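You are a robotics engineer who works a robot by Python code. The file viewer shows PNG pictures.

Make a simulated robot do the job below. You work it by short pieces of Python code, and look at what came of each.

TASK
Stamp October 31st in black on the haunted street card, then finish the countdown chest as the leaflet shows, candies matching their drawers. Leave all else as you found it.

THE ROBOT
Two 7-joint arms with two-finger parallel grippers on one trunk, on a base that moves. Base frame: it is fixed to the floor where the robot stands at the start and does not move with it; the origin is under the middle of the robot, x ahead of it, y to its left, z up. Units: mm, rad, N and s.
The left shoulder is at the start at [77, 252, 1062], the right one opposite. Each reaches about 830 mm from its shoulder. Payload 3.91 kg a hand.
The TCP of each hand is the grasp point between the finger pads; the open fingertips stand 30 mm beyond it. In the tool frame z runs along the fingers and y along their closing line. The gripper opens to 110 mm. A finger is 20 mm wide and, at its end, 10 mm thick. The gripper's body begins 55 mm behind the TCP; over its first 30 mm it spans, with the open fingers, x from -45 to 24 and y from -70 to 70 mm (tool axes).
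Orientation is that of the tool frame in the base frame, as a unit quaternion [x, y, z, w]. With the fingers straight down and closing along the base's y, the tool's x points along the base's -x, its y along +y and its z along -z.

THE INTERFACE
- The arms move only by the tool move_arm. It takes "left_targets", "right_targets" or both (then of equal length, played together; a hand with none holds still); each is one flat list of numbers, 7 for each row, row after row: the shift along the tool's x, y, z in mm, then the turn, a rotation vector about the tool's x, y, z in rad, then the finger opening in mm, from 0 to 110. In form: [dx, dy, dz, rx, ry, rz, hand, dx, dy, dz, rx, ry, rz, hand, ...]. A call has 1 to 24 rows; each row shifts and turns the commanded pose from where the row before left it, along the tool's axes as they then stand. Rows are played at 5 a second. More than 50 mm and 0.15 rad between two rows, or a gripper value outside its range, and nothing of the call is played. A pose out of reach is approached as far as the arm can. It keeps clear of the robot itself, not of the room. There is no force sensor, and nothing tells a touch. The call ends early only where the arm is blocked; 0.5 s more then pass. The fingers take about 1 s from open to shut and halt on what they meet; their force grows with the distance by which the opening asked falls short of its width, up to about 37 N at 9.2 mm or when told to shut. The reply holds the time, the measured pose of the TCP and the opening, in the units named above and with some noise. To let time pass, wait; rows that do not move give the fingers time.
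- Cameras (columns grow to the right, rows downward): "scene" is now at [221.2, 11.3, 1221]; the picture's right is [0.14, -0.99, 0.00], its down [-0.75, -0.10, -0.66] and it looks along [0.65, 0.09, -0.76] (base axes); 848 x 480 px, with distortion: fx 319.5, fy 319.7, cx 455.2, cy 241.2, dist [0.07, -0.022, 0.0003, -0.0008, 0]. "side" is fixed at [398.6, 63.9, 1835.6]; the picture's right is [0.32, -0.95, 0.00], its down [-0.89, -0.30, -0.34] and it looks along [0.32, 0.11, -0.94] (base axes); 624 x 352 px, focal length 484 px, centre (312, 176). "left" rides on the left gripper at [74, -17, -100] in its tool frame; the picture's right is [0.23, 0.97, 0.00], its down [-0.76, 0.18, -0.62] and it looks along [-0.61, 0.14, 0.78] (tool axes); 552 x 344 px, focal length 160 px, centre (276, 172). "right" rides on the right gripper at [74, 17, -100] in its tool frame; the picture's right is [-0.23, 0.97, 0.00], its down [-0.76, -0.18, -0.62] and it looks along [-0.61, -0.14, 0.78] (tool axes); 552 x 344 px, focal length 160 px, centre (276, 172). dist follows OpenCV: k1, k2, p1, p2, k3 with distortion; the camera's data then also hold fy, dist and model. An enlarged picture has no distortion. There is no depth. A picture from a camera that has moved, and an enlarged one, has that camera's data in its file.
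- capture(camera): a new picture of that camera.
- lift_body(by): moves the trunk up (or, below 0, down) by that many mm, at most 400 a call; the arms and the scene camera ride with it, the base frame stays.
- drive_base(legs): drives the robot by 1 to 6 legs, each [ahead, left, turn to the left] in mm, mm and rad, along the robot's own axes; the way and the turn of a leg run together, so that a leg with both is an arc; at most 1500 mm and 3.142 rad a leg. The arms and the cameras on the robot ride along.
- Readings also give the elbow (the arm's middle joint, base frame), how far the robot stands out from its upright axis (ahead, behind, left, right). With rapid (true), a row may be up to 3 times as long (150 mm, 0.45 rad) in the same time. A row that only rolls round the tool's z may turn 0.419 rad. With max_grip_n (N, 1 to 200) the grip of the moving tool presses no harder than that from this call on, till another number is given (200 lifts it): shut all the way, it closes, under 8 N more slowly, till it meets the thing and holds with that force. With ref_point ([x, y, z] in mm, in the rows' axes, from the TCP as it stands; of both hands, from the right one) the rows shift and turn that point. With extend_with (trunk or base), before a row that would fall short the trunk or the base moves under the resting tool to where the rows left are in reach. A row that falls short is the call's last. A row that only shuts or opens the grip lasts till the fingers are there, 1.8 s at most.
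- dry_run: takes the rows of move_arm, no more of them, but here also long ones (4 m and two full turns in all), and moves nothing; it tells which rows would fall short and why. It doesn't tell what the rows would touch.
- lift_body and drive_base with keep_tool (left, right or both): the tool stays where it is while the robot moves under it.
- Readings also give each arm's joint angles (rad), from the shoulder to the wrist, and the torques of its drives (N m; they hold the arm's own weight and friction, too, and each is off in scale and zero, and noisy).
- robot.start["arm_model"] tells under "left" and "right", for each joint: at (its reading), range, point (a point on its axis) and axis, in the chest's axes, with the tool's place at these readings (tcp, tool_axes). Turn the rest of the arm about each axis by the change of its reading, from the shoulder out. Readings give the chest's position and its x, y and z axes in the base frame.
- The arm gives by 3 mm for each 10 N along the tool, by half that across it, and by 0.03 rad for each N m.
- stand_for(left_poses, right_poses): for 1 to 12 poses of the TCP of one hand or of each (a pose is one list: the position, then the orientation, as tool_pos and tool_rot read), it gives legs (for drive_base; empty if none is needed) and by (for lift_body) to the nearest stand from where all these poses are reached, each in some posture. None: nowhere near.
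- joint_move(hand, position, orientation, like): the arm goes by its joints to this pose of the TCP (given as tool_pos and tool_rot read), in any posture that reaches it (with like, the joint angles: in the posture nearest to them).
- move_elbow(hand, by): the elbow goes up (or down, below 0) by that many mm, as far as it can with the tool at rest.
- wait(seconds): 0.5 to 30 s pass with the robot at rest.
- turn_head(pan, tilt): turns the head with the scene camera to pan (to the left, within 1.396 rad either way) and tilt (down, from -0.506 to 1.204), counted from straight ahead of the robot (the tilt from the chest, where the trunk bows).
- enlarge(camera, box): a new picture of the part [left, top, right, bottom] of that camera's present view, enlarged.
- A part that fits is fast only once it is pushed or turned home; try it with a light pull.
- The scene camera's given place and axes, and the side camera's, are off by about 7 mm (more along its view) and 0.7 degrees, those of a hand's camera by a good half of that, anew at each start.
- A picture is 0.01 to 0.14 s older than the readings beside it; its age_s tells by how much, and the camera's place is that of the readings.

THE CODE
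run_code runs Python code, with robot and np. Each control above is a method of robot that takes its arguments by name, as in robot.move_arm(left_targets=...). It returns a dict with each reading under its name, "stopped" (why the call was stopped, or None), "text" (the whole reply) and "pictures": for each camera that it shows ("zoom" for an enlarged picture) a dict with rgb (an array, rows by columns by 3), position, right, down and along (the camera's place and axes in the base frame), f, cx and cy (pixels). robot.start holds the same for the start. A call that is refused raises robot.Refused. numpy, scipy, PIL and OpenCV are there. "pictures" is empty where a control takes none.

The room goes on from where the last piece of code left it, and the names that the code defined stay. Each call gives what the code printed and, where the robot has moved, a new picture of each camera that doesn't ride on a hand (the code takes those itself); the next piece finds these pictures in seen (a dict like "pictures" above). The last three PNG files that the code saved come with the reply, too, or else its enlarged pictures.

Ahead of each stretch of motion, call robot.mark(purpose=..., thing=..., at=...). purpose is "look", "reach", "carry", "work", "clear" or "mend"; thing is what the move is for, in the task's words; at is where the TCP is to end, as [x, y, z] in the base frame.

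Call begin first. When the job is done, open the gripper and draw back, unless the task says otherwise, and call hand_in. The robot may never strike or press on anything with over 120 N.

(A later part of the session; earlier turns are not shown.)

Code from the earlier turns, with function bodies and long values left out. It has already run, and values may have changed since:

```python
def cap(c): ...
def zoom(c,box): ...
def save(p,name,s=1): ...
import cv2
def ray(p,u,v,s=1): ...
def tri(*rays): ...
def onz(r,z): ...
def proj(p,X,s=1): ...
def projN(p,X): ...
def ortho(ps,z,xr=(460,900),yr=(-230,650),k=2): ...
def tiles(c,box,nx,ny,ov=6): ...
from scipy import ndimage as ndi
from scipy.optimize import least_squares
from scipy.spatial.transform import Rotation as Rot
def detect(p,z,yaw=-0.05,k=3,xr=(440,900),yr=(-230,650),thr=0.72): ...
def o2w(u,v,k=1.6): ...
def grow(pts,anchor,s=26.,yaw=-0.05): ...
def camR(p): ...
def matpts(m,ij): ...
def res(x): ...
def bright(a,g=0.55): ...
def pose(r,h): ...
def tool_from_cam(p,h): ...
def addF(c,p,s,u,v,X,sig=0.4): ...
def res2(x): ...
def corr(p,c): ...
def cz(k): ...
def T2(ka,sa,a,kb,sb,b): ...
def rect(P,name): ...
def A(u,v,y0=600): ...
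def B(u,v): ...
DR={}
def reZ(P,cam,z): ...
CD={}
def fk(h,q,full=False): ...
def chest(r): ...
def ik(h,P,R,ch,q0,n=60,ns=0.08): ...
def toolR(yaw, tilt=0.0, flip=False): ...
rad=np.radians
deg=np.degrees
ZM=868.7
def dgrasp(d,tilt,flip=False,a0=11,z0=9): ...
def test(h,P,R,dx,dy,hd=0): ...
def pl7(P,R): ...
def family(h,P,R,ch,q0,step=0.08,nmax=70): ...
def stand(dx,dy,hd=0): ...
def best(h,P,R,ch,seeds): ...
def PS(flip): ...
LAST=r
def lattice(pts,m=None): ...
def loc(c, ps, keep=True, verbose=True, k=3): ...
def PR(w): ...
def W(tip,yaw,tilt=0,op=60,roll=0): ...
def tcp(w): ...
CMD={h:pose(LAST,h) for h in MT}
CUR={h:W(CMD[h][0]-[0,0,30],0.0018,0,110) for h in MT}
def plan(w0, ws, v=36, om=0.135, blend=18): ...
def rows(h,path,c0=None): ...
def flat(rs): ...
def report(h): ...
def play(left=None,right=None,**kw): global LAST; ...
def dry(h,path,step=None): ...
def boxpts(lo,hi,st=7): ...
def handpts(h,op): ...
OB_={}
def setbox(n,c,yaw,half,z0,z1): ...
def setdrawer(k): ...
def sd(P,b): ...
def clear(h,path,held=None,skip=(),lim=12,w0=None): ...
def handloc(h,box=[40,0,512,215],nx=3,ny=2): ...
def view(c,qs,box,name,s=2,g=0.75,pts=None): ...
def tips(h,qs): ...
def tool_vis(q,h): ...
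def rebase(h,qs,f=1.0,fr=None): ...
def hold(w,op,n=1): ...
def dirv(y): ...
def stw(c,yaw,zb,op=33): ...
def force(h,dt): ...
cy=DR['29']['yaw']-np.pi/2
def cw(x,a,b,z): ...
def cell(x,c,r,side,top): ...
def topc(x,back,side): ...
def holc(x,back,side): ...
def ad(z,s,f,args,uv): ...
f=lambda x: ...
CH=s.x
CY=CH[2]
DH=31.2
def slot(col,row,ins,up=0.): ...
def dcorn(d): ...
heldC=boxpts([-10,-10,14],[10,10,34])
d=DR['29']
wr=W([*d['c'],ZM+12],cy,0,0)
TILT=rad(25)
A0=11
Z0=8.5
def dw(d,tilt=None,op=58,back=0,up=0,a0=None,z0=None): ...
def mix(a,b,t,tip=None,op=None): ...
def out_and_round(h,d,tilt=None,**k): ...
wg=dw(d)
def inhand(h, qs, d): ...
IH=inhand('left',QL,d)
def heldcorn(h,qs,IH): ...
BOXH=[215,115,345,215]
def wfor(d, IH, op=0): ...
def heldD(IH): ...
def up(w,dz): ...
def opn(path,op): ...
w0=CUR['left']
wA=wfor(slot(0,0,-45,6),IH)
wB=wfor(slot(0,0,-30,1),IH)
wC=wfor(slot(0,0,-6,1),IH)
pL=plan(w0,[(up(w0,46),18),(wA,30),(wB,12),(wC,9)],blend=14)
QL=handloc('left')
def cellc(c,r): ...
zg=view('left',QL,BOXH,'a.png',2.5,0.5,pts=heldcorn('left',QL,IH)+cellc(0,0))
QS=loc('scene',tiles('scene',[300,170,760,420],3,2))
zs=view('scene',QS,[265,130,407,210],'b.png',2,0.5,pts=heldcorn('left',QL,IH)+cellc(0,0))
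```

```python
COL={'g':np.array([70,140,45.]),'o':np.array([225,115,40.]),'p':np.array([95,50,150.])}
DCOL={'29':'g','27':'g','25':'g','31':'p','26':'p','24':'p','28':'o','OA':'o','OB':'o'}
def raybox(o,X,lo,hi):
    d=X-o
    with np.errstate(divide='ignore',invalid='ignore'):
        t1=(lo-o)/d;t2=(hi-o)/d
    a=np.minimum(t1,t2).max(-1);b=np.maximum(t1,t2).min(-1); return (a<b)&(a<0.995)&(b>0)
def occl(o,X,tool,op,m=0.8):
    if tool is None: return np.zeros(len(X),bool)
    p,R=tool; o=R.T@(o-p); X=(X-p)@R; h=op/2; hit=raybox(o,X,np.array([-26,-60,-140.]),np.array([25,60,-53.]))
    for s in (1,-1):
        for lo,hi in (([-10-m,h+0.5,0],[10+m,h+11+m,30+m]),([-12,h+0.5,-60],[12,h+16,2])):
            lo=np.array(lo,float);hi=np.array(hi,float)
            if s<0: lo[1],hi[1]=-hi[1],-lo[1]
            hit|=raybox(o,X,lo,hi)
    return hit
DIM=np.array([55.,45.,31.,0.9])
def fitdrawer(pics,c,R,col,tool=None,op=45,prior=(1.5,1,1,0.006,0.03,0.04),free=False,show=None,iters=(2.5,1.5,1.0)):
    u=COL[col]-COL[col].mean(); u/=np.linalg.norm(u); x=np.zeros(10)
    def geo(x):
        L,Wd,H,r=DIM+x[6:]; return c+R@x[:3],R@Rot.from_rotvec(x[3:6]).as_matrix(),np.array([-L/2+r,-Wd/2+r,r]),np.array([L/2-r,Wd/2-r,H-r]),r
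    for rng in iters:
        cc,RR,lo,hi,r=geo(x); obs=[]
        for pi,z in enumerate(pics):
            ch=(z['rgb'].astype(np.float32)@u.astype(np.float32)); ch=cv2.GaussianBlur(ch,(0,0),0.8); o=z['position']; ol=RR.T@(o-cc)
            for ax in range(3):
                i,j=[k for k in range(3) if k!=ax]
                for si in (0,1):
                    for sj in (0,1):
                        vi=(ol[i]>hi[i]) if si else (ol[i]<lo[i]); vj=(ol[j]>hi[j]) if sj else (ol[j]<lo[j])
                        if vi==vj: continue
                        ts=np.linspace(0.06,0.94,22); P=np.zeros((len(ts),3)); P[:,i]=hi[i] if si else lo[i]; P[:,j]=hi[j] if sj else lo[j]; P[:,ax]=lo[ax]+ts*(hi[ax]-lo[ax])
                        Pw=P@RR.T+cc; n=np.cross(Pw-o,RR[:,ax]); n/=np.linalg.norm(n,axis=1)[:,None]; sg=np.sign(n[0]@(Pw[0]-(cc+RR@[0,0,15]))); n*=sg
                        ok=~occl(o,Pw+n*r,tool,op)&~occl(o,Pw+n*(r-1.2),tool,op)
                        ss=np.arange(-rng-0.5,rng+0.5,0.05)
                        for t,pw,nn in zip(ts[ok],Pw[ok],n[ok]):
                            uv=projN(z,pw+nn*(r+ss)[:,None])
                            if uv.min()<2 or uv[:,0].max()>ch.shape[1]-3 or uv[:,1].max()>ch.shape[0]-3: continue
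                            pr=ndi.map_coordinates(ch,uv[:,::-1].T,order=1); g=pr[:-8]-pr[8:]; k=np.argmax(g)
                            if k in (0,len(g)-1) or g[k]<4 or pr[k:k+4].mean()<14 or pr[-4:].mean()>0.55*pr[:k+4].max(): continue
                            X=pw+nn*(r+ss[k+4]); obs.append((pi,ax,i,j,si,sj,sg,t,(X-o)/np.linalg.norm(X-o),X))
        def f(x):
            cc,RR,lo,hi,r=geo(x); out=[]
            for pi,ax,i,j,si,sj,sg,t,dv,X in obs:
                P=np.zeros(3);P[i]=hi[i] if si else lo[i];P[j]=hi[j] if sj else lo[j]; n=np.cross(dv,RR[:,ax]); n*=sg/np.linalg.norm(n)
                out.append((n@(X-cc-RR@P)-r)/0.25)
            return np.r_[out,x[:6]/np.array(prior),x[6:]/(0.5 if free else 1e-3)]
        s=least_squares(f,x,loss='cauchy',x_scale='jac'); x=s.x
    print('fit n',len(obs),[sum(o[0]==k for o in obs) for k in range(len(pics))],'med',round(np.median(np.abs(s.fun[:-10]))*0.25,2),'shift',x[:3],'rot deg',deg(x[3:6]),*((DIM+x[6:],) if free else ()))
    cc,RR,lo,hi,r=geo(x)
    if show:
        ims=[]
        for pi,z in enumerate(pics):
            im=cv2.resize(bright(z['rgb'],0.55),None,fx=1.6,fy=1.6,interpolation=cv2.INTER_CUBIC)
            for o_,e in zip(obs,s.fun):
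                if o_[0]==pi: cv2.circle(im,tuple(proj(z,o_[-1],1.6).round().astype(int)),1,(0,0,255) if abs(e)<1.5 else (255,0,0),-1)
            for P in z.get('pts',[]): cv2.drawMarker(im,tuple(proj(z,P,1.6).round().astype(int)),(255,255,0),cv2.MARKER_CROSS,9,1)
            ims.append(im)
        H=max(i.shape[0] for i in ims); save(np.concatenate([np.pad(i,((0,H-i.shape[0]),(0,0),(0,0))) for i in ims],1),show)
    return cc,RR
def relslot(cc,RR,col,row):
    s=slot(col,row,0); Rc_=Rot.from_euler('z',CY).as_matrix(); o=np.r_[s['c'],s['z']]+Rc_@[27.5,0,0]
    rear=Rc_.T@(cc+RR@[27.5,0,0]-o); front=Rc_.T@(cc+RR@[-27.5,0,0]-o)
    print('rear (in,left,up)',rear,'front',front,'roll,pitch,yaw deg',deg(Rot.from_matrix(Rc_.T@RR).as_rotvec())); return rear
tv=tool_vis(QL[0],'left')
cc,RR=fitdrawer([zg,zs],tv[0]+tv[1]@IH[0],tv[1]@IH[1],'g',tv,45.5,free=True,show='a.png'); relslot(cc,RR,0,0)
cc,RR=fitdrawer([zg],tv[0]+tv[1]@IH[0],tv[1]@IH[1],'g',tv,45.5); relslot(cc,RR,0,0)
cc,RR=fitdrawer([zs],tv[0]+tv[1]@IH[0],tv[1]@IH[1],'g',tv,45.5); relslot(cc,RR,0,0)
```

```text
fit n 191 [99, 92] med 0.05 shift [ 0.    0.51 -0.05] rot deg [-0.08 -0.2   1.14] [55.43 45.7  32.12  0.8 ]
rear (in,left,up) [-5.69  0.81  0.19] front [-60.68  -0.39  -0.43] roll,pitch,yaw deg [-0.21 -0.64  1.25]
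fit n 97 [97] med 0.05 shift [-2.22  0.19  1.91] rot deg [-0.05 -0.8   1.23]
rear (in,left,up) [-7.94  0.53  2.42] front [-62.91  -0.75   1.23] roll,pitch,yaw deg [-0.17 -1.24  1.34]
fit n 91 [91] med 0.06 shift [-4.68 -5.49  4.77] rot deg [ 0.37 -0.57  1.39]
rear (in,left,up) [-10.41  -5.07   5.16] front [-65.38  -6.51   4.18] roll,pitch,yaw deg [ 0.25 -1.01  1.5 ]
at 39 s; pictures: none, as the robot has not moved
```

```python
def boxfor(q,P,m=10):
    uv=np.array([proj(q,p) for p in P]); return [max(0,uv[:,0].min()-m),max(0,uv[:,1].min()-m),uv[:,0].max()+m,uv[:,1].max()+m]
def base_pic(c,qs):
    b=cap(c); b['position']=qs[0]['position']
    for k in ('right','down','along'): b[k]=qs[0][k]
    return b
bS=base_pic('scene',QS); bD=corr(cap('side'),'side')
for k in ['31','26','28','OB','24','27']:
    d_=DR[k]; pcs=[view('scene',QS,boxfor(bS,dcorn(d_)),None),corr(zoom('side',boxfor(bD,dcorn(d_))),'side')]
    c_,R_=fitdrawer(pcs,np.r_[d_['c'],ZM],Rot.from_euler('z',d_['yaw']).as_matrix(),DCOL[k],free=True,prior=(2,2,1,0.003,0.003,0.04),show='b.png' if k=='26' else None); print(k,c_)
zg['pts']=zs['pts']=cellc(0,0)
cc,RR=fitdrawer([zg,zs],tv[0]+tv[1]@IH[0],tv[1]@IH[1],'g',tv,45.5,free=True,show='a.png')
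```

```text
fit n 182 [95, 87] med 0.05 shift [ 0.57 -0.4  -0.15] rot deg [ 0.02  0.05 -1.19] [55.89 45.07 31.84  0.51]
31 [745.18 108.63 868.55]
fit n 175 [88, 87] med 0.05 shift [-0.15 -0.38  0.59] rot deg [0.03 0.   1.01] [55.8  45.36 31.11  0.73]
26 [615.65  66.   869.29]
fit n 252 [125, 127] med 0.05 shift [ 0.16  0.27 -0.82] rot deg [-0.04  0.08  0.58] [56.57 46.17 33.48  2.85]
28 [ 592.1  -102.34  867.88]
fit n 259 [132, 127] med 0.04 shift [-0.61  0.38 -0.53] rot deg [-0.07 -0.02 -0.23] [56.   45.96 32.51  1.48]
OB [719.05 -17.36 868.17]
fit n 201 [100, 101] med 0.05 shift [-0.43  0.49 -0.61] rot deg [-0.03  0.04  0.1 ] [55.99 45.93 32.93  1.51]
24 [535.3  177.06 868.09]
fit n 199 [99, 100] med 0.05 shift [ 0.68 -0.27 -0.56] rot deg [-0.02  0.1   0.18] [56.27 46.25 32.81  2.05]
27 [578.32 443.38 868.14]
fit n 191 [99, 92] med 0.05 shift [ 0.    0.51 -0.05] rot deg [-0.08 -0.2   1.14] [55.43 45.7  32.12  0.8 ]
at 39 s; pictures: none, as the robot has not moved
```

View /workdir/runs/start0/a.png

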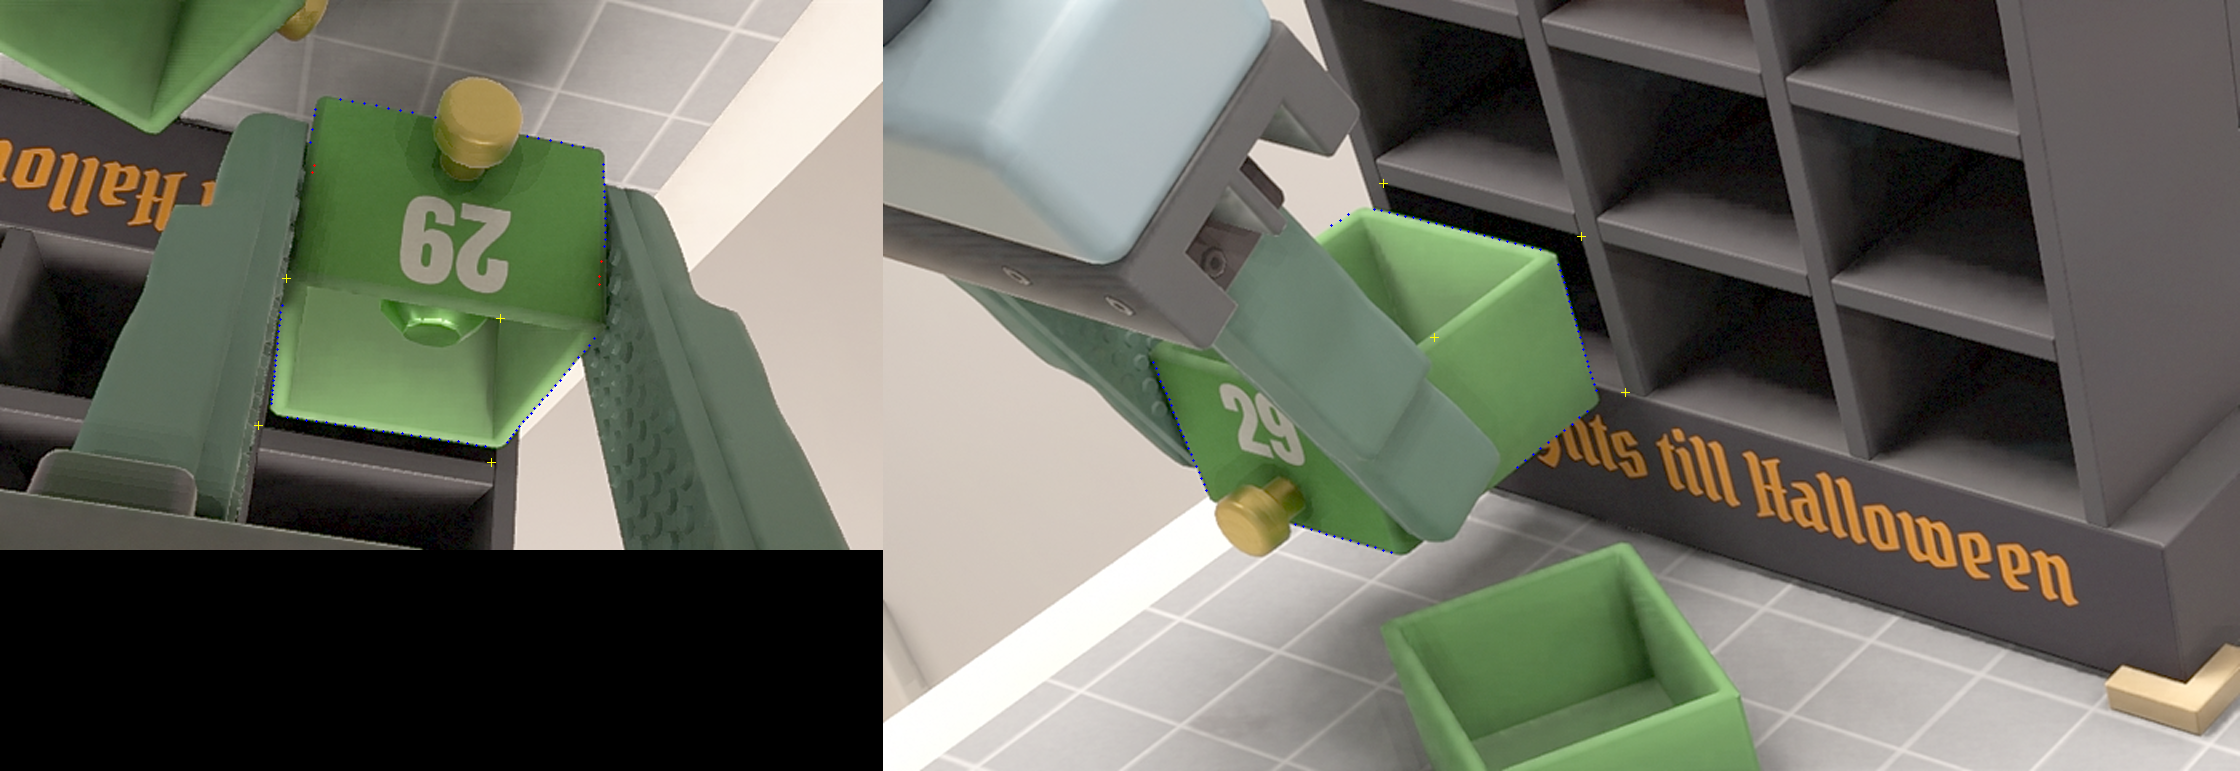

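```python
DIM=np.array([55.6,45.55,31.9,0.8]); DH=31.8
def measure(col,row,colr,h='left',show=None,sb=None):
    global QL,QS,IH,zg,zs,CCRR
    QL=handloc(h); tv=tool_vis(QL[0],h)
    QS=loc('scene',tiles('scene',[380,180,760,420],2,2),verbose=False); bS=base_pic('scene',QS)
    zg=view(h,QL,BOXH,None); zs=view('scene',QS,boxfor(bS,heldcorn(h,QL,IH)+cellc(col,row),8),None); zg['pts']=zs['pts']=cellc(col,row)
    cc,RR=fitdrawer([zg,zs],tv[0]+tv[1]@IH[0],tv[1]@IH[1],colr,tv,LAST[h+'_opening'],show=show)
    IH=(tv[1].T@(cc-tv[0]),tv[1].T@RR); CCRR=(cc,RR); return relslot(cc,RR,col,row)
_save=save
def save(p,name,s=1):
    a=p['rgb'] if isinstance(p,dict) else p; _save(a,name,min(s,1700/a.shape[1]))
cc,RR=fitdrawer([zg,zs],tv[0]+tv[1]@IH[0],tv[1]@IH[1],'g',tv,45.5); relslot(cc,RR,0,0)
IH=(tv[1].T@(cc-tv[0]),tv[1].T@RR)
rebase('left',QL)
UPZ=0.55
w1=wfor(slot(0,0,-1.8,UPZ),IH); print(w1-CUR['left'])
play(left=plan(CUR['left'],[(w1,2.5)]))
measure(0,0,'g',show='a.png')
```

```text
fit n 189 [98, 91] med 0.05 shift [-0.    0.52  0.12] rot deg [ 0.04 -0.29  1.12]
rear (in,left,up) [-5.7   0.81  0.4 ] front [-60.68  -0.37  -0.3 ] roll,pitch,yaw deg [-0.08 -0.73  1.23]
[ 4.22 -0.45 -0.49 -0.02 -0.01  0.    0.  ]
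left t 40.0 tcp [665.  516.3 942.8] err [-2.7  0.4  1.3] rot err mrad [-1.  5. -5.] open 45.7 q [ 2.47  1.28 -1.83  1.72 -1.62  1.23 -2.77] chest z 1074.7 stopped None
loc left 33 / 33 shift [ 0.38 -0.74  0.49] rot mrad [ 0.5  0.7 -1.2] rms 0.041
 vis tcp [667.94 515.77 942.53] vis-cmd [ 0.22 -0.16  1.03] rot mrad [ 1.2  3.4 -1.5]
fit n 187 [98, 89] med 0.05 shift [-0.16  0.06 -0.01] rot deg [0.16 0.08 0.19]
rear (in,left,up) [-1.86 -0.05  1.34] front [-56.86  -0.14   1.61] roll,pitch,yaw deg [0.22 0.27 0.1 ]
at 40 s; pictures: scene, side, a.png
```

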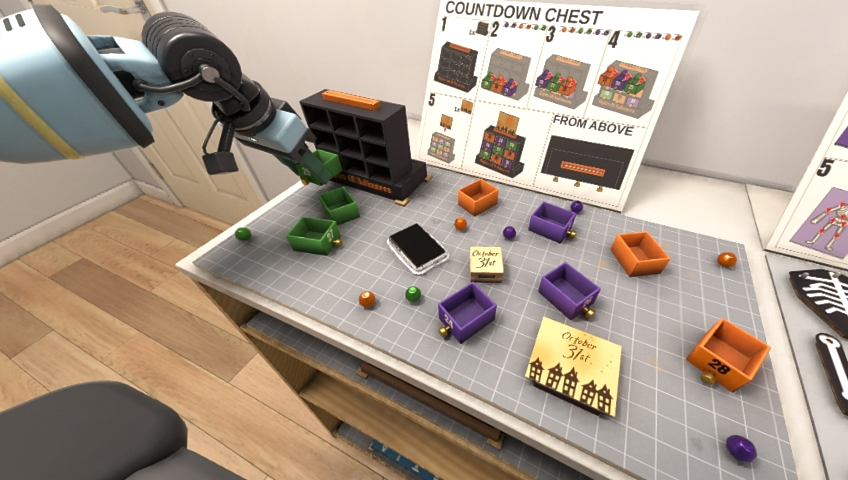

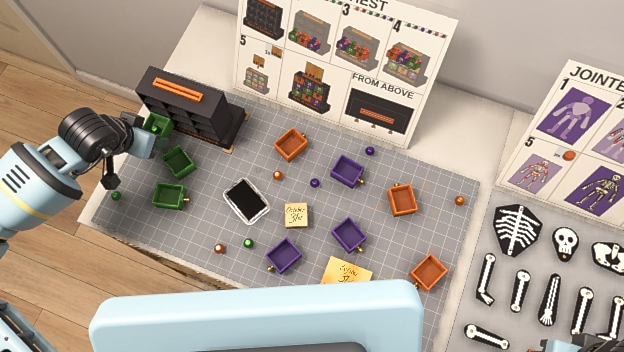

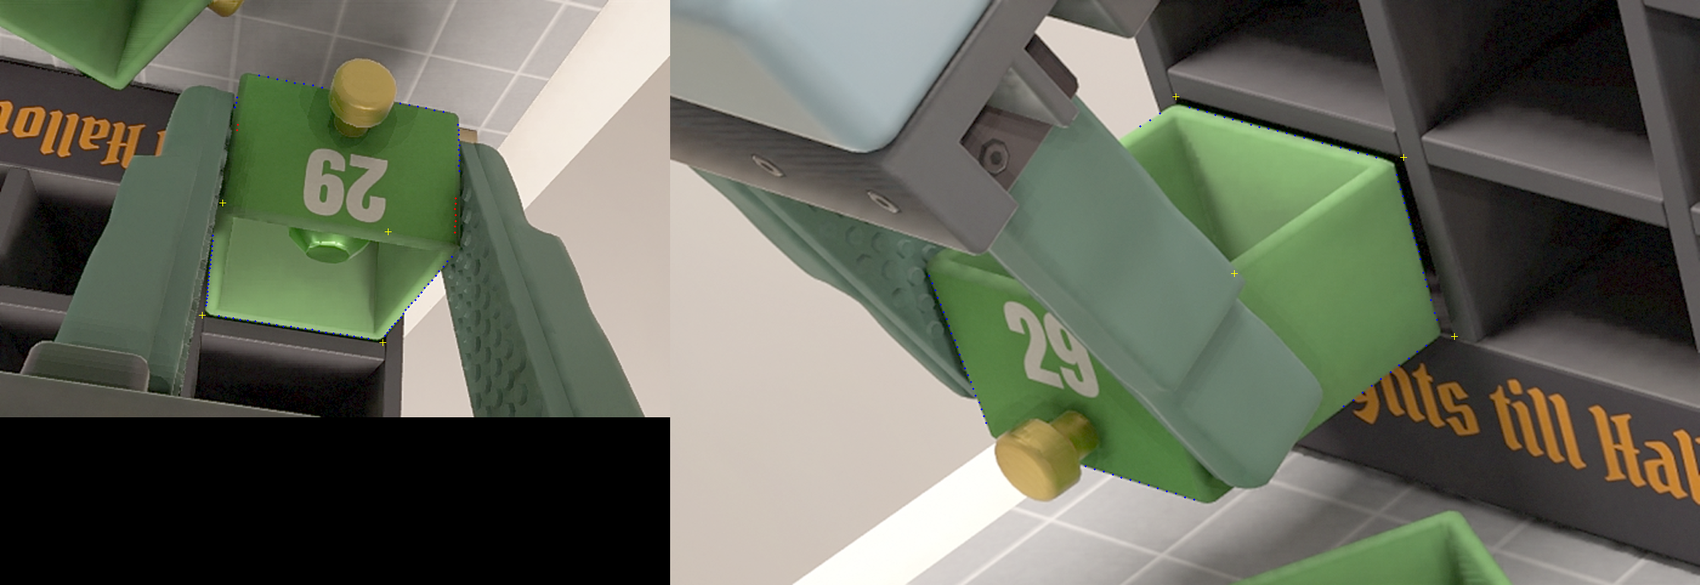

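```python
rebase('left',QL)
pL=[wfor(slot(0,0,x,UPZ),IH) for x in (-1.0,0.5,2.5,5)]
play(left=pL)
measure(0,0,'g',show='a.png')
```

```text
left t 41.1 tcp [674.3 515.2 941.9] err [-0.3 -0.4  0.4] rot err mrad [-3.  2.  1.] open 45.7 q [ 2.46  1.26 -1.82  1.69 -1.61  1.21 -2.78] chest z 1074.6 stopped None
loc left 31 / 31 shift [-0.87  0.66  1.01] rot mrad [ 1.7 -0.8  0.3] rms 0.047
 vis tcp [674.97 515.9  941.05] vis-cmd [ 0.33  0.27 -0.42] rot mrad [-3.9  1.2  2. ]
fit n 110 [67, 43] med 0.06 shift [ 0.24  0.13 -0.12] rot deg [ 0.24 -0.04  0.05]
rear (in,left,up) [ 5.52  0.42 -0.03] front [-49.48   0.26  -0.01] roll,pitch,yaw deg [0.01 0.01 0.17]
at 41 s; pictures: scene, side, a.png
```

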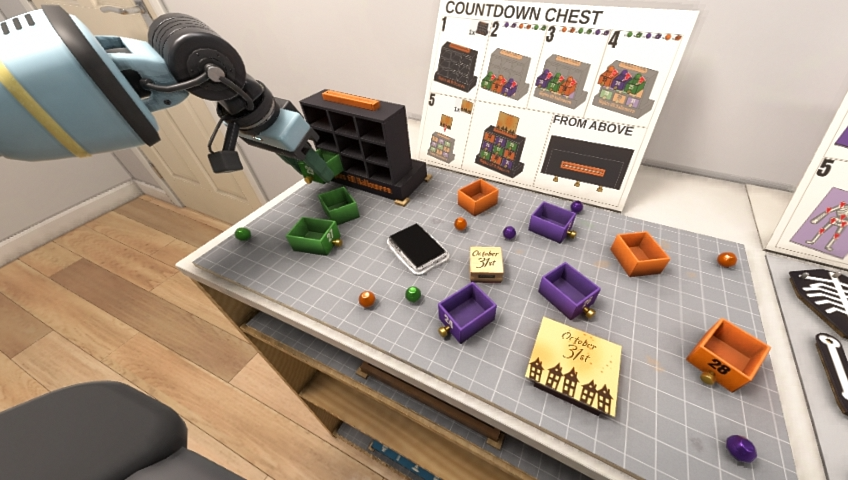

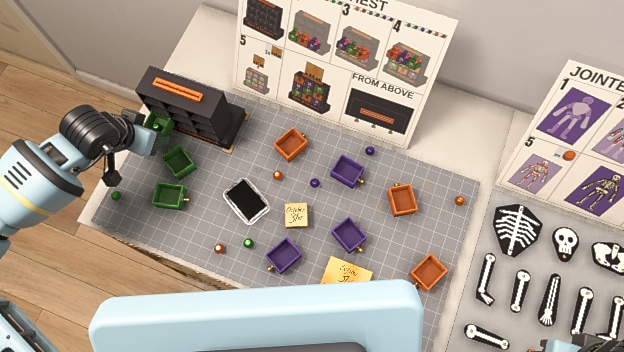

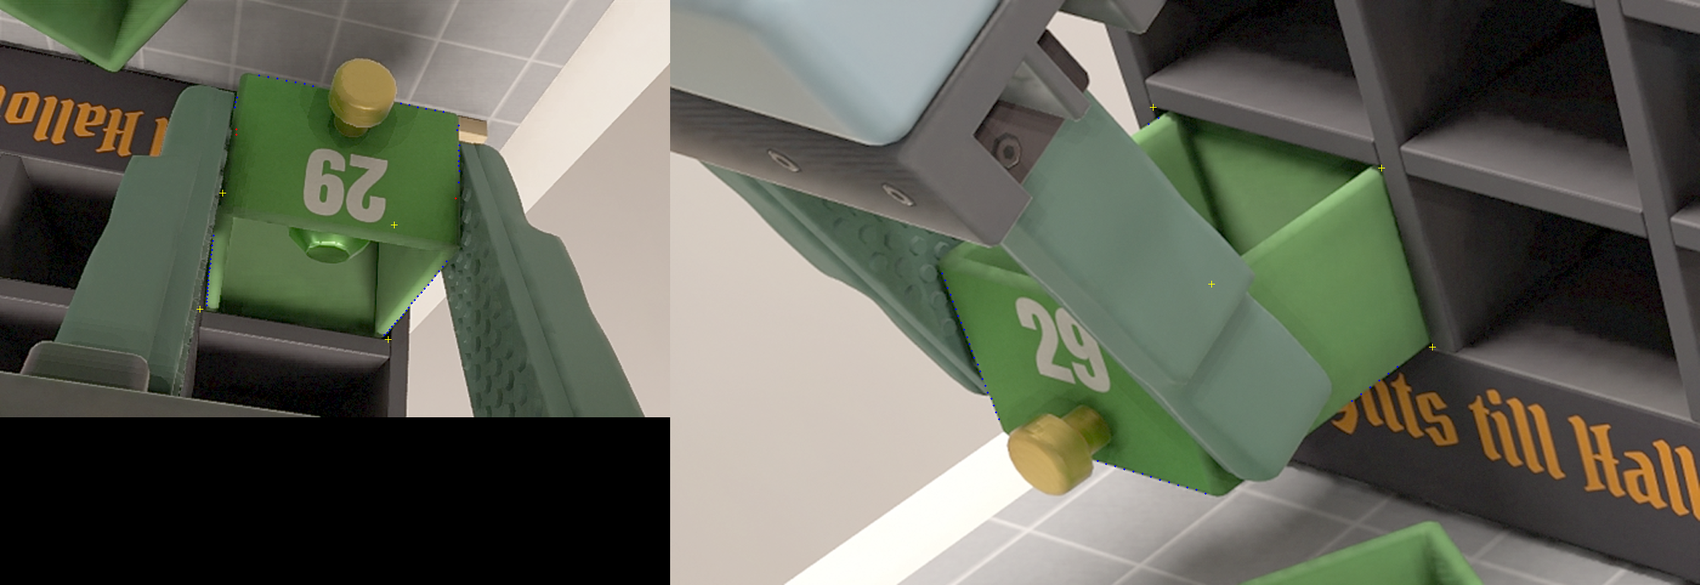

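```python
def pushw(col,row,x,op,tilt=rad(30),z0=12):
    # x: place of the fingertips' leading corner, inward from the chest's face
    s=slot(col,row,0); return W(cw(CH,x-10*np.cos(tilt),(1-col)*(CH[3]+CH[5]),s['z']+z0),CY,tilt,op)
def slide_and_push(col,row,name,ins=32,dl=0,du=0,tilt=rad(30)):
    robot.mark(purpose='carry',thing=name,at=list(tcp(wfor(slot(col,row,ins,0.4),IH))[0]))
    w1=wfor(slot(col,row,ins,0.45),IH); play(left=plan(CUR['left'],[(w1,6.5)]))
    e=pose(LAST,'left')[0]-CMD['left'][0]
    if e[0]<-5: print('held back',e); return False
    play(left=hold(w1,55))
    robot.mark(purpose='work',thing=name,at=list(tcp(pushw(col,row,1.6,20,tilt))[0]))
    f=-(55.6-ins); wb=pushw(col,row,f-4,55,tilt)
    play(left=plan(CUR['left'],[(wb,12)])+hold(wb,20)+plan(hold(wb,20)[0],[(pushw(col,row,-5,20,tilt),8),(pushw(col,row,1.6,20,tilt),3.5)],blend=0))
    return True
rebase('left',QL,0.7)
print(slide_and_push(0,0,'drawer 29'))
QL=handloc('left')
zg=view('left',QL,BOXH,'a.png',2,0.5,pts=cellc(0,0))
zs=view('scene',QS,[280,110,422,210],'b.png',1.5,0.5,pts=cellc(0,0))
```

```text
left t 42.5 tcp [700.4 513.5 941.3] err [-1.  -0.5 -0.2] rot err mrad [2. 1. 2.] open 45.7 q [ 2.48  1.18 -1.87  1.58 -1.57  1.18 -2.82] chest z 1071.3 stopped None
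left t 43.5 tcp [700.3 513.5 941.2] err [-1.1 -0.5 -0.3] rot err mrad [ 0.  1. -0.] open 54.6 q [ 2.48  1.18 -1.87  1.58 -1.57  1.18 -2.82] chest z 1071.3 stopped None
left t 47.1 tcp [699.2 514.3 942.9] err [-4.7  0.7 -0.3] rot err mrad [-0.  4.  2.] open 20.4 q [ 2.46  1.22 -1.85  1.65 -1.65  1.1  -2.75] chest z 1071.4 stopped None
True
loc left 16 / 16 shift [ 0.39 -0.07 -0.14] rot mrad [-1.8 -1.2 -1.4] rms 0.025
 vis tcp [702.45 514.32 942.05] vis-cmd [-1.42  0.71 -1.12] rot mrad [0.2 0.4 1.6]
at 47 s; pictures: scene, side, a.png, b.png
```

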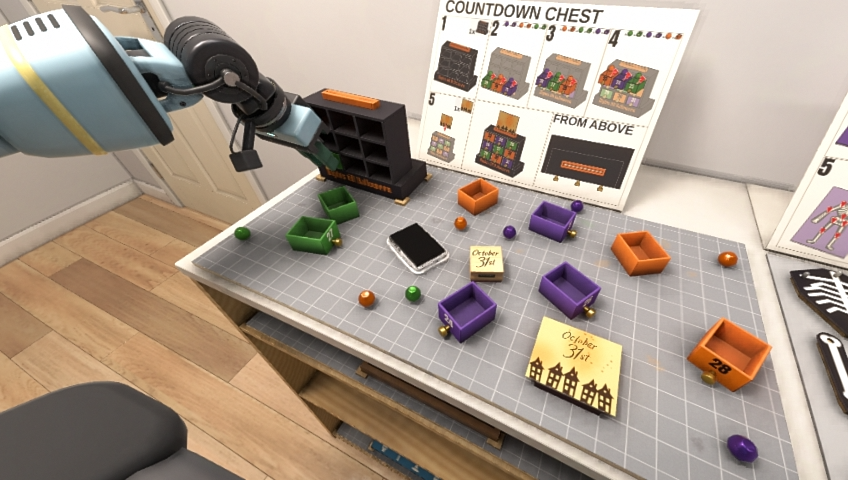

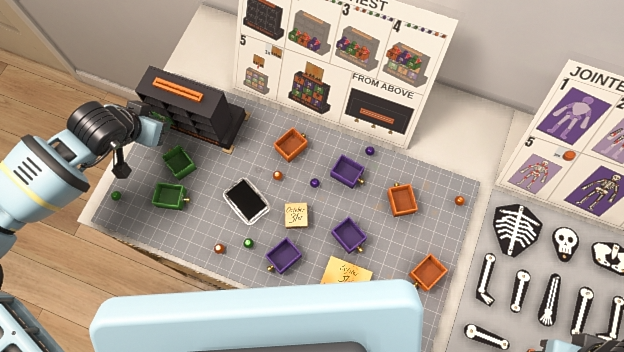

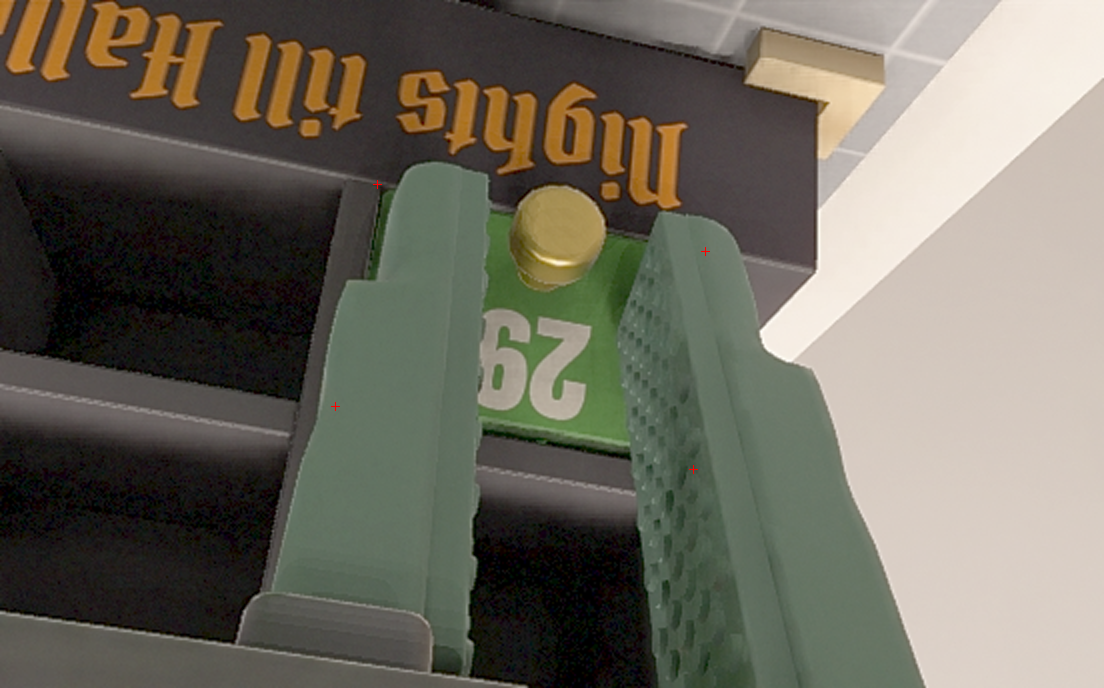

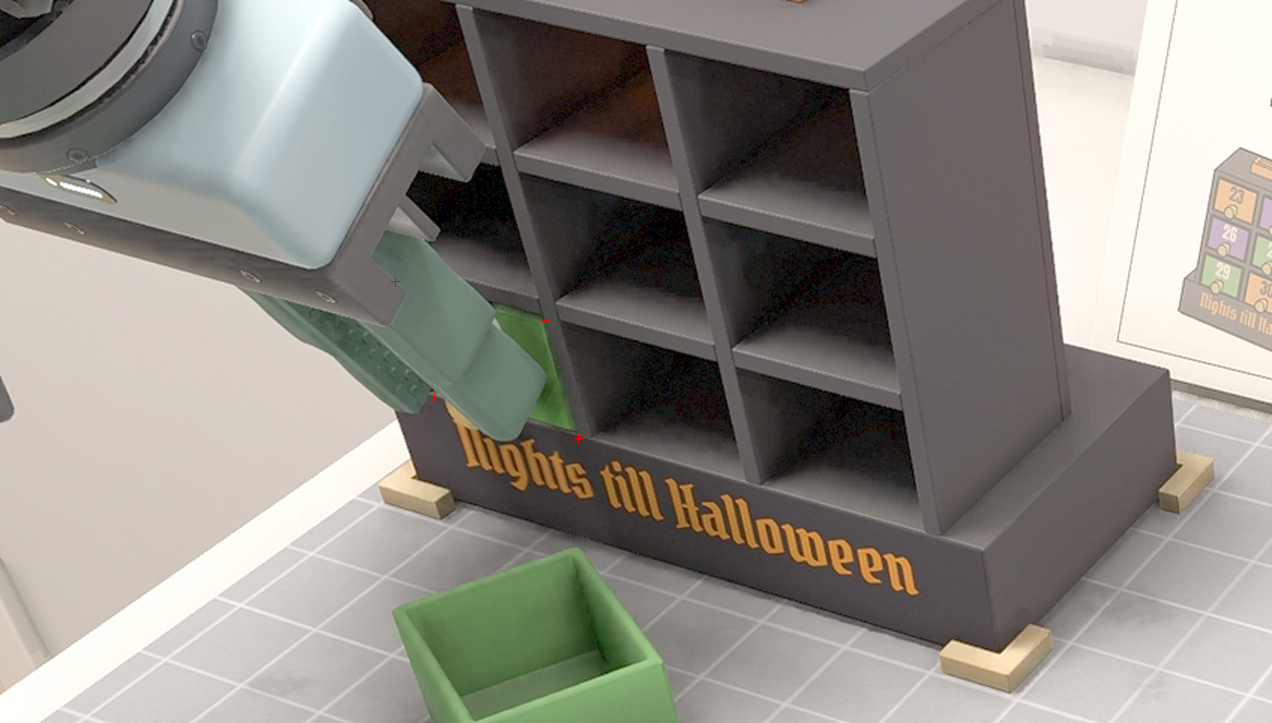

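```python
DR['29']=slot(0,0,55.6); setdrawer('29'); del OB_['29']
CMD['left']=(CMD['left'][0]+[0,0.4,-0.6],CMD['left'][1])
w0=CUR['left']; d=DR['OA']
pre=dw(d,0,58,back=45,a0=20,z0=8)
wa=pushw(0,0,-26,24,z0=24); wb=mix(wa,pre,0.3,[670,400,962],40); wc=mix(wa,pre,0.85,[745,270,960],58)
robot.mark(purpose='clear',thing='drawer 29',at=list(tcp(wa)[0]))
pL=plan(w0,[(wa,14),(wb,30),(wc,30),(pre,18)])
clear('left',pL); dry('left',pL)
play(left=pL[:2])
robot.mark(purpose='reach',thing='orange drawer',at=list(tcp(dw(d,0,a0=20))[0]))
play(left=pL[2:])
QL=handloc('left')
z1=view('left',QL,[200,90,360,190],'a.png',2,pts=dcorn(d))
QS=loc('scene',tiles('scene',[200,200,760,420],3,2))
zs=view('scene',QS,[280,110,422,210],'b.png',1.5,0.5,pts=cellc(0,0)+cellc(2,2))
```

```text
rows 23 near: {('fing', 'chest'): (3.0, 0), ('fing', '29k'): (4.3, 0)}
every row is in reach
left t 48.0 tcp [675.8 510.2 957.3] err [-1.8  0.1  1.6] rot err mrad [ 3. -3. -5.] open 24.5 q [ 2.49  1.28 -1.83  1.75 -1.68  1.17 -2.68] chest z 1071.3 stopped None
left t 53.0 tcp [770.5 237.2 952.4] err [-1.6  0.1  0.7] rot err mrad [ 3.  5. -2.] open 57.3 q [ 2.37  0.29 -1.8   0.9  -1.3   1.59  0.08] chest z 1071.2 stopped None
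loc left 76 / 77 shift [ 1.39 -0.16  0.54] rot mrad [-1.4 -0.2 -0. ] rms 0.04
 vis tcp [772.15 237.08 951.34] vis-cmd [ 0.06 -0.02 -0.36] rot mrad [ 4.6  5.4 -2. ]
loc scene 205 / 205 shift [ 0.45 -0.56 -0.29] rot mrad [-0.1 -0.1  0.2] rms 0.041
at 53 s; pictures: scene, side, a.png, b.png
```

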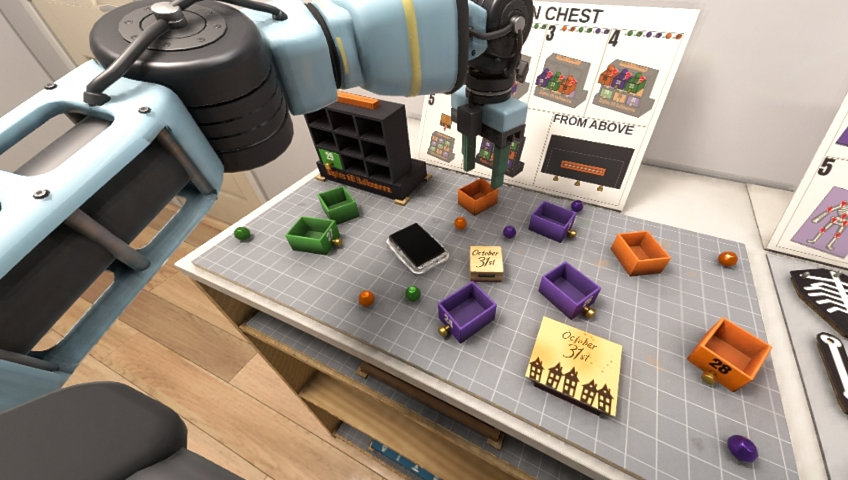

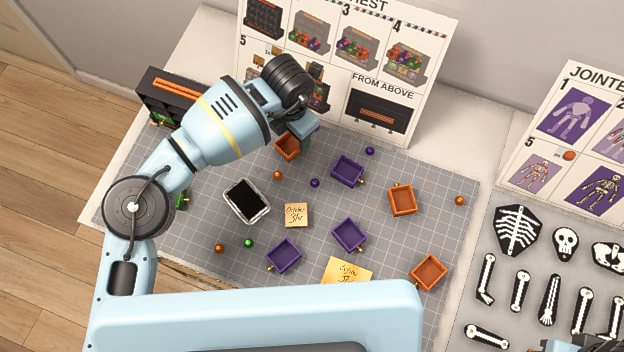

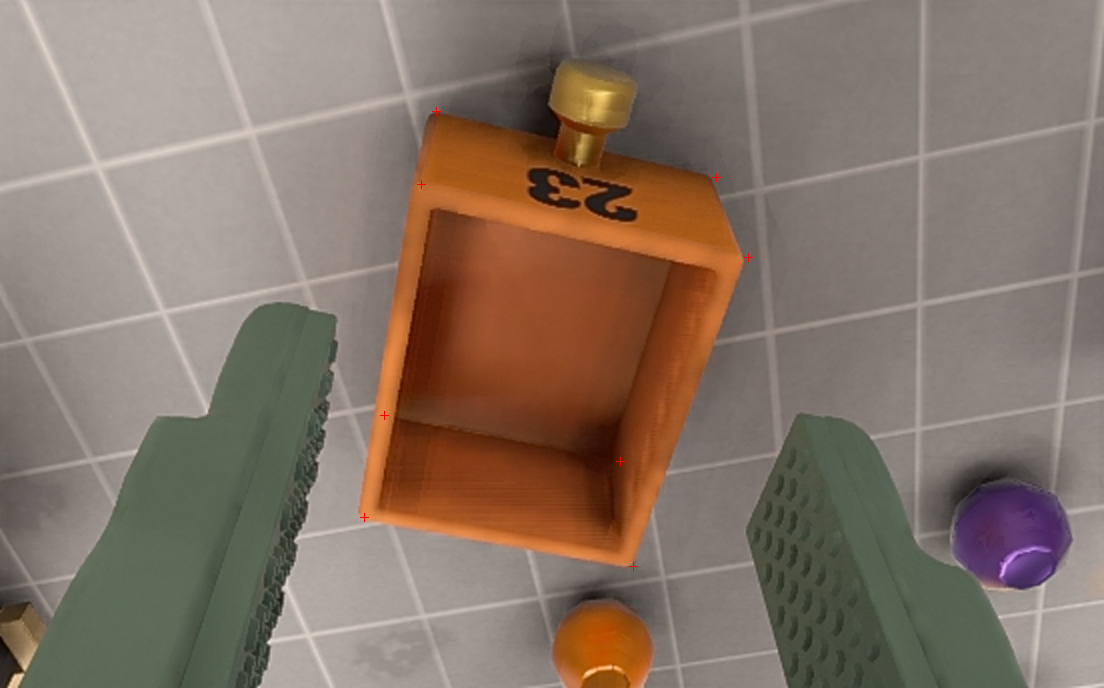

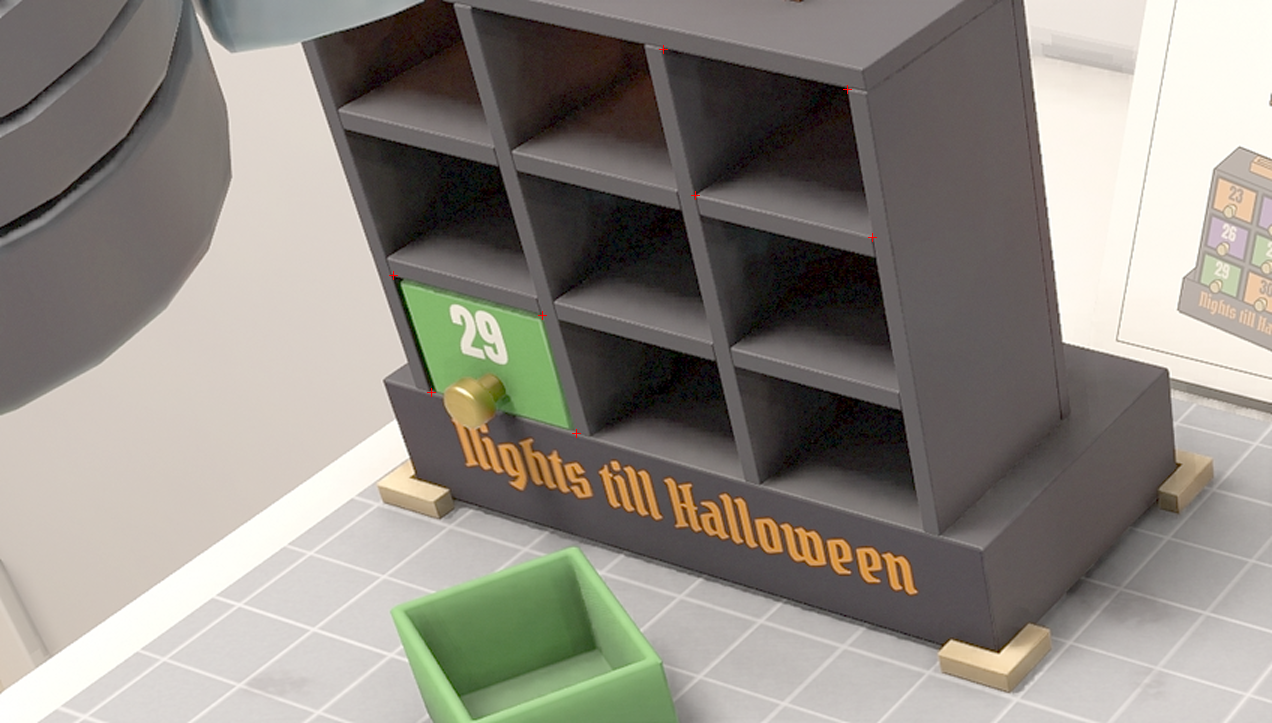

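```python
def fittable(k,extra=(),show=None):
    d_=DR[k]; bS=base_pic('scene',QS); bD=corr(cap('side'),'side')
    pcs=[view('scene',QS,boxfor(bS,dcorn(d_)),None),corr(zoom('side',boxfor(bD,dcorn(d_))),'side')]+list(extra)
    c_,R_=fitdrawer(pcs,np.r_[d_['c'],ZM],Rot.from_euler('z',d_['yaw']).as_matrix(),DCOL[k],prior=(2,2,0.05,0.001,0.001,0.05),show=show)
    y=np.arctan2(R_[1,0],R_[0,0]); d_['c']=c_[:2]; d_['yaw']+=(y-d_['yaw']+np.pi)%(2*np.pi)-np.pi; setdrawer(k); print(k,d_['c'],deg(d_['yaw']))
DR['OB']['yaw']+=2*np.pi
for k in ['OB','31','26','28','24','27']: fittable(k)
def cand(P,yaw,tilt,op,z=None,back=0):
    # fingertips for a candy whose centre is at P
    R=toolR(yaw,tilt); return W(np.array(P)+R[:,2]*(5.5-back),yaw,tilt,op)
d=DR['OB']; cy=d['yaw']-np.pi/2; ct=rad(-14); G=CD['O1']
pA=plan(CUR['left'],[(cand(G,cy,ct,36,back=40),22),(cand(G,cy,ct,34,back=22),16)])
wg=cand(G,cy,ct,32); pB=plan(pA[-1],[(wg,10)])
IN=np.r_[d['c'],ZM+18.5]
pC=plan(wg,[(up(wg,48),20),(cand(IN,cy,ct,0,back=42),32),(cand(IN,cy,ct,0,back=27),14)],blend=16)
pD=plan(pC[-1],[(cand(IN,cy,ct,0),9)])
CUR_=CUR['left']; CUR['left']=pD[-1]; pE=out_and_round('left',d,rad(-12),a0=20,z0=9); CUR['left']=CUR_
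clear('left',pA+pB,skip=['O1']); clear('left',opn(pC,20),heldC,skip=['O1'],w0=opn([wg],20)[0])
dry('left',pA+pB+pC+pD+pE+[dw(d,rad(-12),a0=20,z0=9)])
```

```text
fit n 261 [132, 129] med 0.1 shift [-0.56  0.31 -0.14] rot deg [-0.38 -0.03 -0.15]
OB [718.97 -17.32] 209.5564516077677
fit n 171 [87, 84] med 0.08 shift [ 0.41 -0.2   0.01] rot deg [ 0.01  0.48 -1.6 ]
31 [744.95 108.52] 75.51675131265132
fit n 174 [88, 86] med 0.05 shift [-0.17 -0.27 -0.01] rot deg [0.   0.03 0.84]
26 [615.55  66.04] 57.42874109600921
fit n 253 [125, 128] med 0.1 shift [ 0.25  0.5  -0.01] rot deg [0.5  0.03 0.73]
28 [ 592.3  -102.19] -28.878384686735558
fit n 196 [97, 99] med 0.05 shift [-0.56  0.66  0.02] rot deg [-0.01  0.54  0.24]
24 [535.28 177.27] -30.62540396617595
fit n 122 [100, 22] med 0.05 shift [ 0.6  -0.18  0.03] rot deg [ 0.   -0.    0.15]
27 [578.24 443.29] 99.91985588734251
rows 9 near: {('fing', 'mat'): (2.3, 8)}
rows 11 near: {('fing', 'mat'): (9.0, 0), ('held', 'mat'): (5.1, 0), ('held', 'OB'): (1.1, 10), ('fing', 'OB'): (4.9, 10)}
every row is in reach
at 53 s; pictures: scene, side, 297_zoom.png, 300_zoom.png, 301_zoom.png
```

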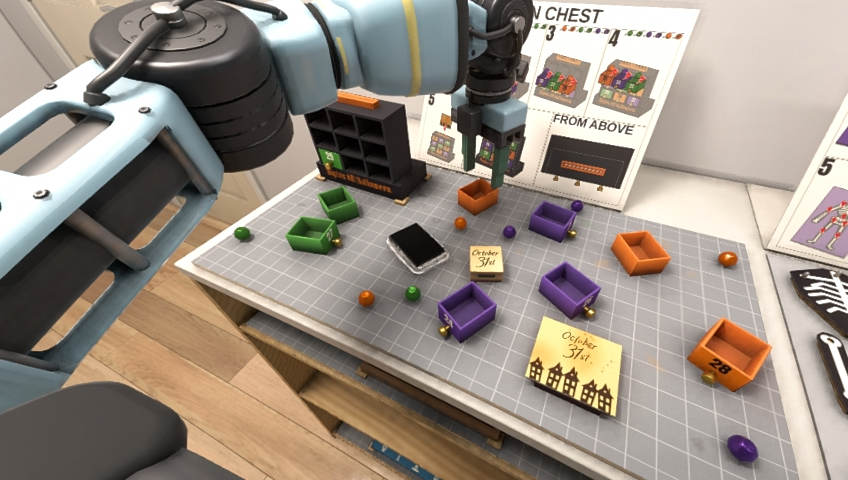

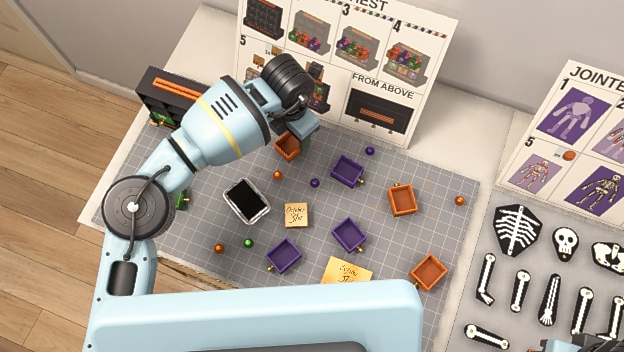

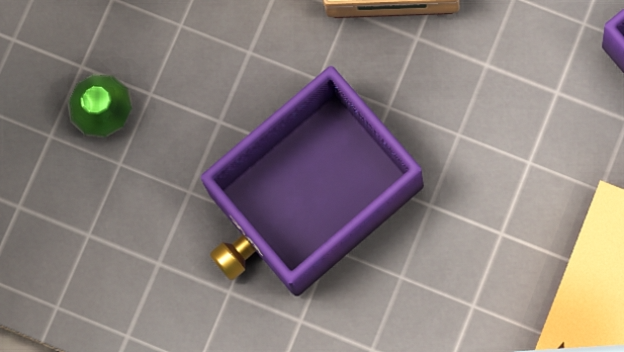

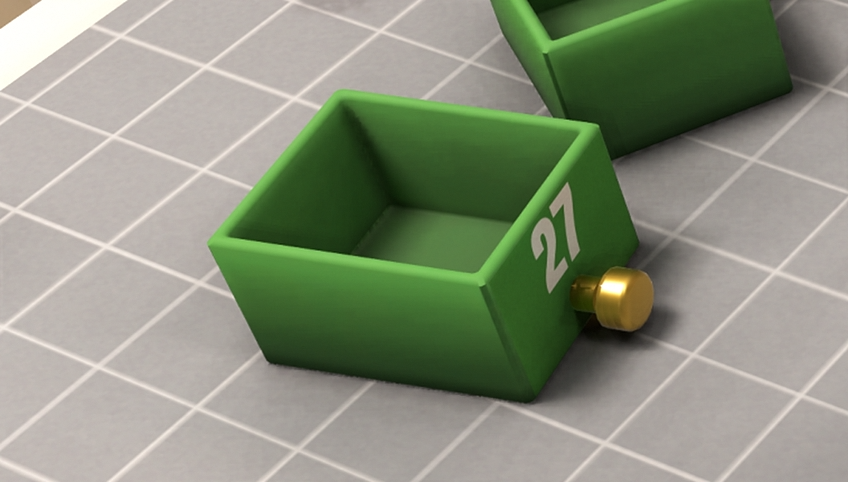

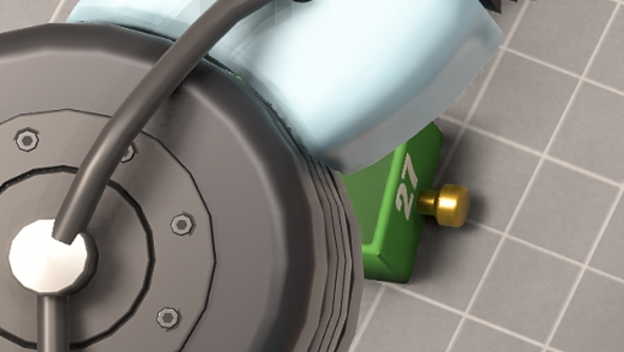

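```python
def pick_candy(h,key,yaw,tilt,pre,name):
    G=CD[key]; wg=cand(G+[0,0,0.5*(abs(tilt)>0.05)],yaw,tilt,32)
    robot.mark(purpose='reach',thing=name,at=list(tcp(wg)[0]))
    play(**{h:pre}); q=handloc(h); rebase(h,q,0.8,0.5)
    play(**{h:plan(CUR[h],[(wg,10)])+hold(wg,0)},max_grip_n=10)
    assert 17<LAST[h+'_opening']<22.5, 'no candy'
    OB_.pop(key,None)
def carry_candy(h,k,yaw,tilt,name,via=(),lift=48):
    d=DR[k]; IN=np.r_[d['c'],ZM+18.5]; wg=CUR[h]
    pC=plan(wg,[(up(wg,lift),20)]+list(via)+[(cand(IN,yaw,tilt,0,back=42),32),(cand(IN,yaw,tilt,0,back=27),14)],blend=16)
    clear(h,opn(pC,20),heldC,w0=opn([wg],20)[0])
    robot.mark(purpose='carry',thing=name,at=list(tcp(cand(IN,yaw,tilt,0))[0]))
    play(**{h:pC}); q=handloc(h); view(h,q,[170,70,400,214],'a.png',2,pts=dcorn(d)); return q
def drop_candy(h,k,yaw,tilt,q):
    d=DR[k]; rebase(h,q,0.8,0.5); wr=cand(np.r_[d['c'],ZM+18.0],yaw,tilt,0)
    play(**{h:plan(CUR[h],[(wr,9)])+hold(wr,23.6,2)})
pick_candy('left','O1',cy,ct,pA,'orange candy')
QL=carry_candy('left','OB',cy,ct,'orange candy')
```

```text
left t 55.1 tcp [684.1 255.4 923.9] err [-3.4 -0.8 -0. ] rot err mrad [ 1. -4.  2.] open 33.7 q [ 2.35  0.73 -1.74  1.61 -1.37  1.3  -0.19] chest z 1070.9 stopped None
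loc left 50 / 50 shift [ 1.31 -0.85 -0.25] rot mrad [0.5 0.8 0.1] rms 0.027
 vis tcp [687.03 256.18 923.71] vis-cmd [-0.44 -0.03 -0.21] rot mrad [ 2.1 -1.   0.8]
left t 57.1 tcp [688.6 253.2 903.8] err [-1.5  1.6  0.7] rot err mrad [-2.  4.  1.] open 20.1 q [ 2.31  0.71 -1.75  1.6  -1.39  1.27 -0.19] chest z 1070.9 stopped None
rows 11 near: {('fing', 'mat'): (9.5, 0), ('held', 'mat'): (5.6, 0), ('held', 'OB'): (1.1, 10), ('fing', 'OB'): (4.9, 10)}
left t 59.8 tcp [710.8  -6.  936. ] err [-2.   0.5 -1.2] rot err mrad [-0.  6. -1.] open 20.1 q [ 2.32 -0.   -1.7   1.04 -1.33  1.31 -0.03] chest z 1071.0 stopped None
loc left 66 / 66 shift [ 1.13 -1.15 -0.09] rot mrad [-0.8  2.6 -0.2] rms 0.042
 vis tcp [712.49  -6.4  936.97] vis-cmd [-0.33  0.09 -0.2 ] rot mrad [1.1 7.7 0. ]
at 60 s; pictures: scene, side, a.png
```

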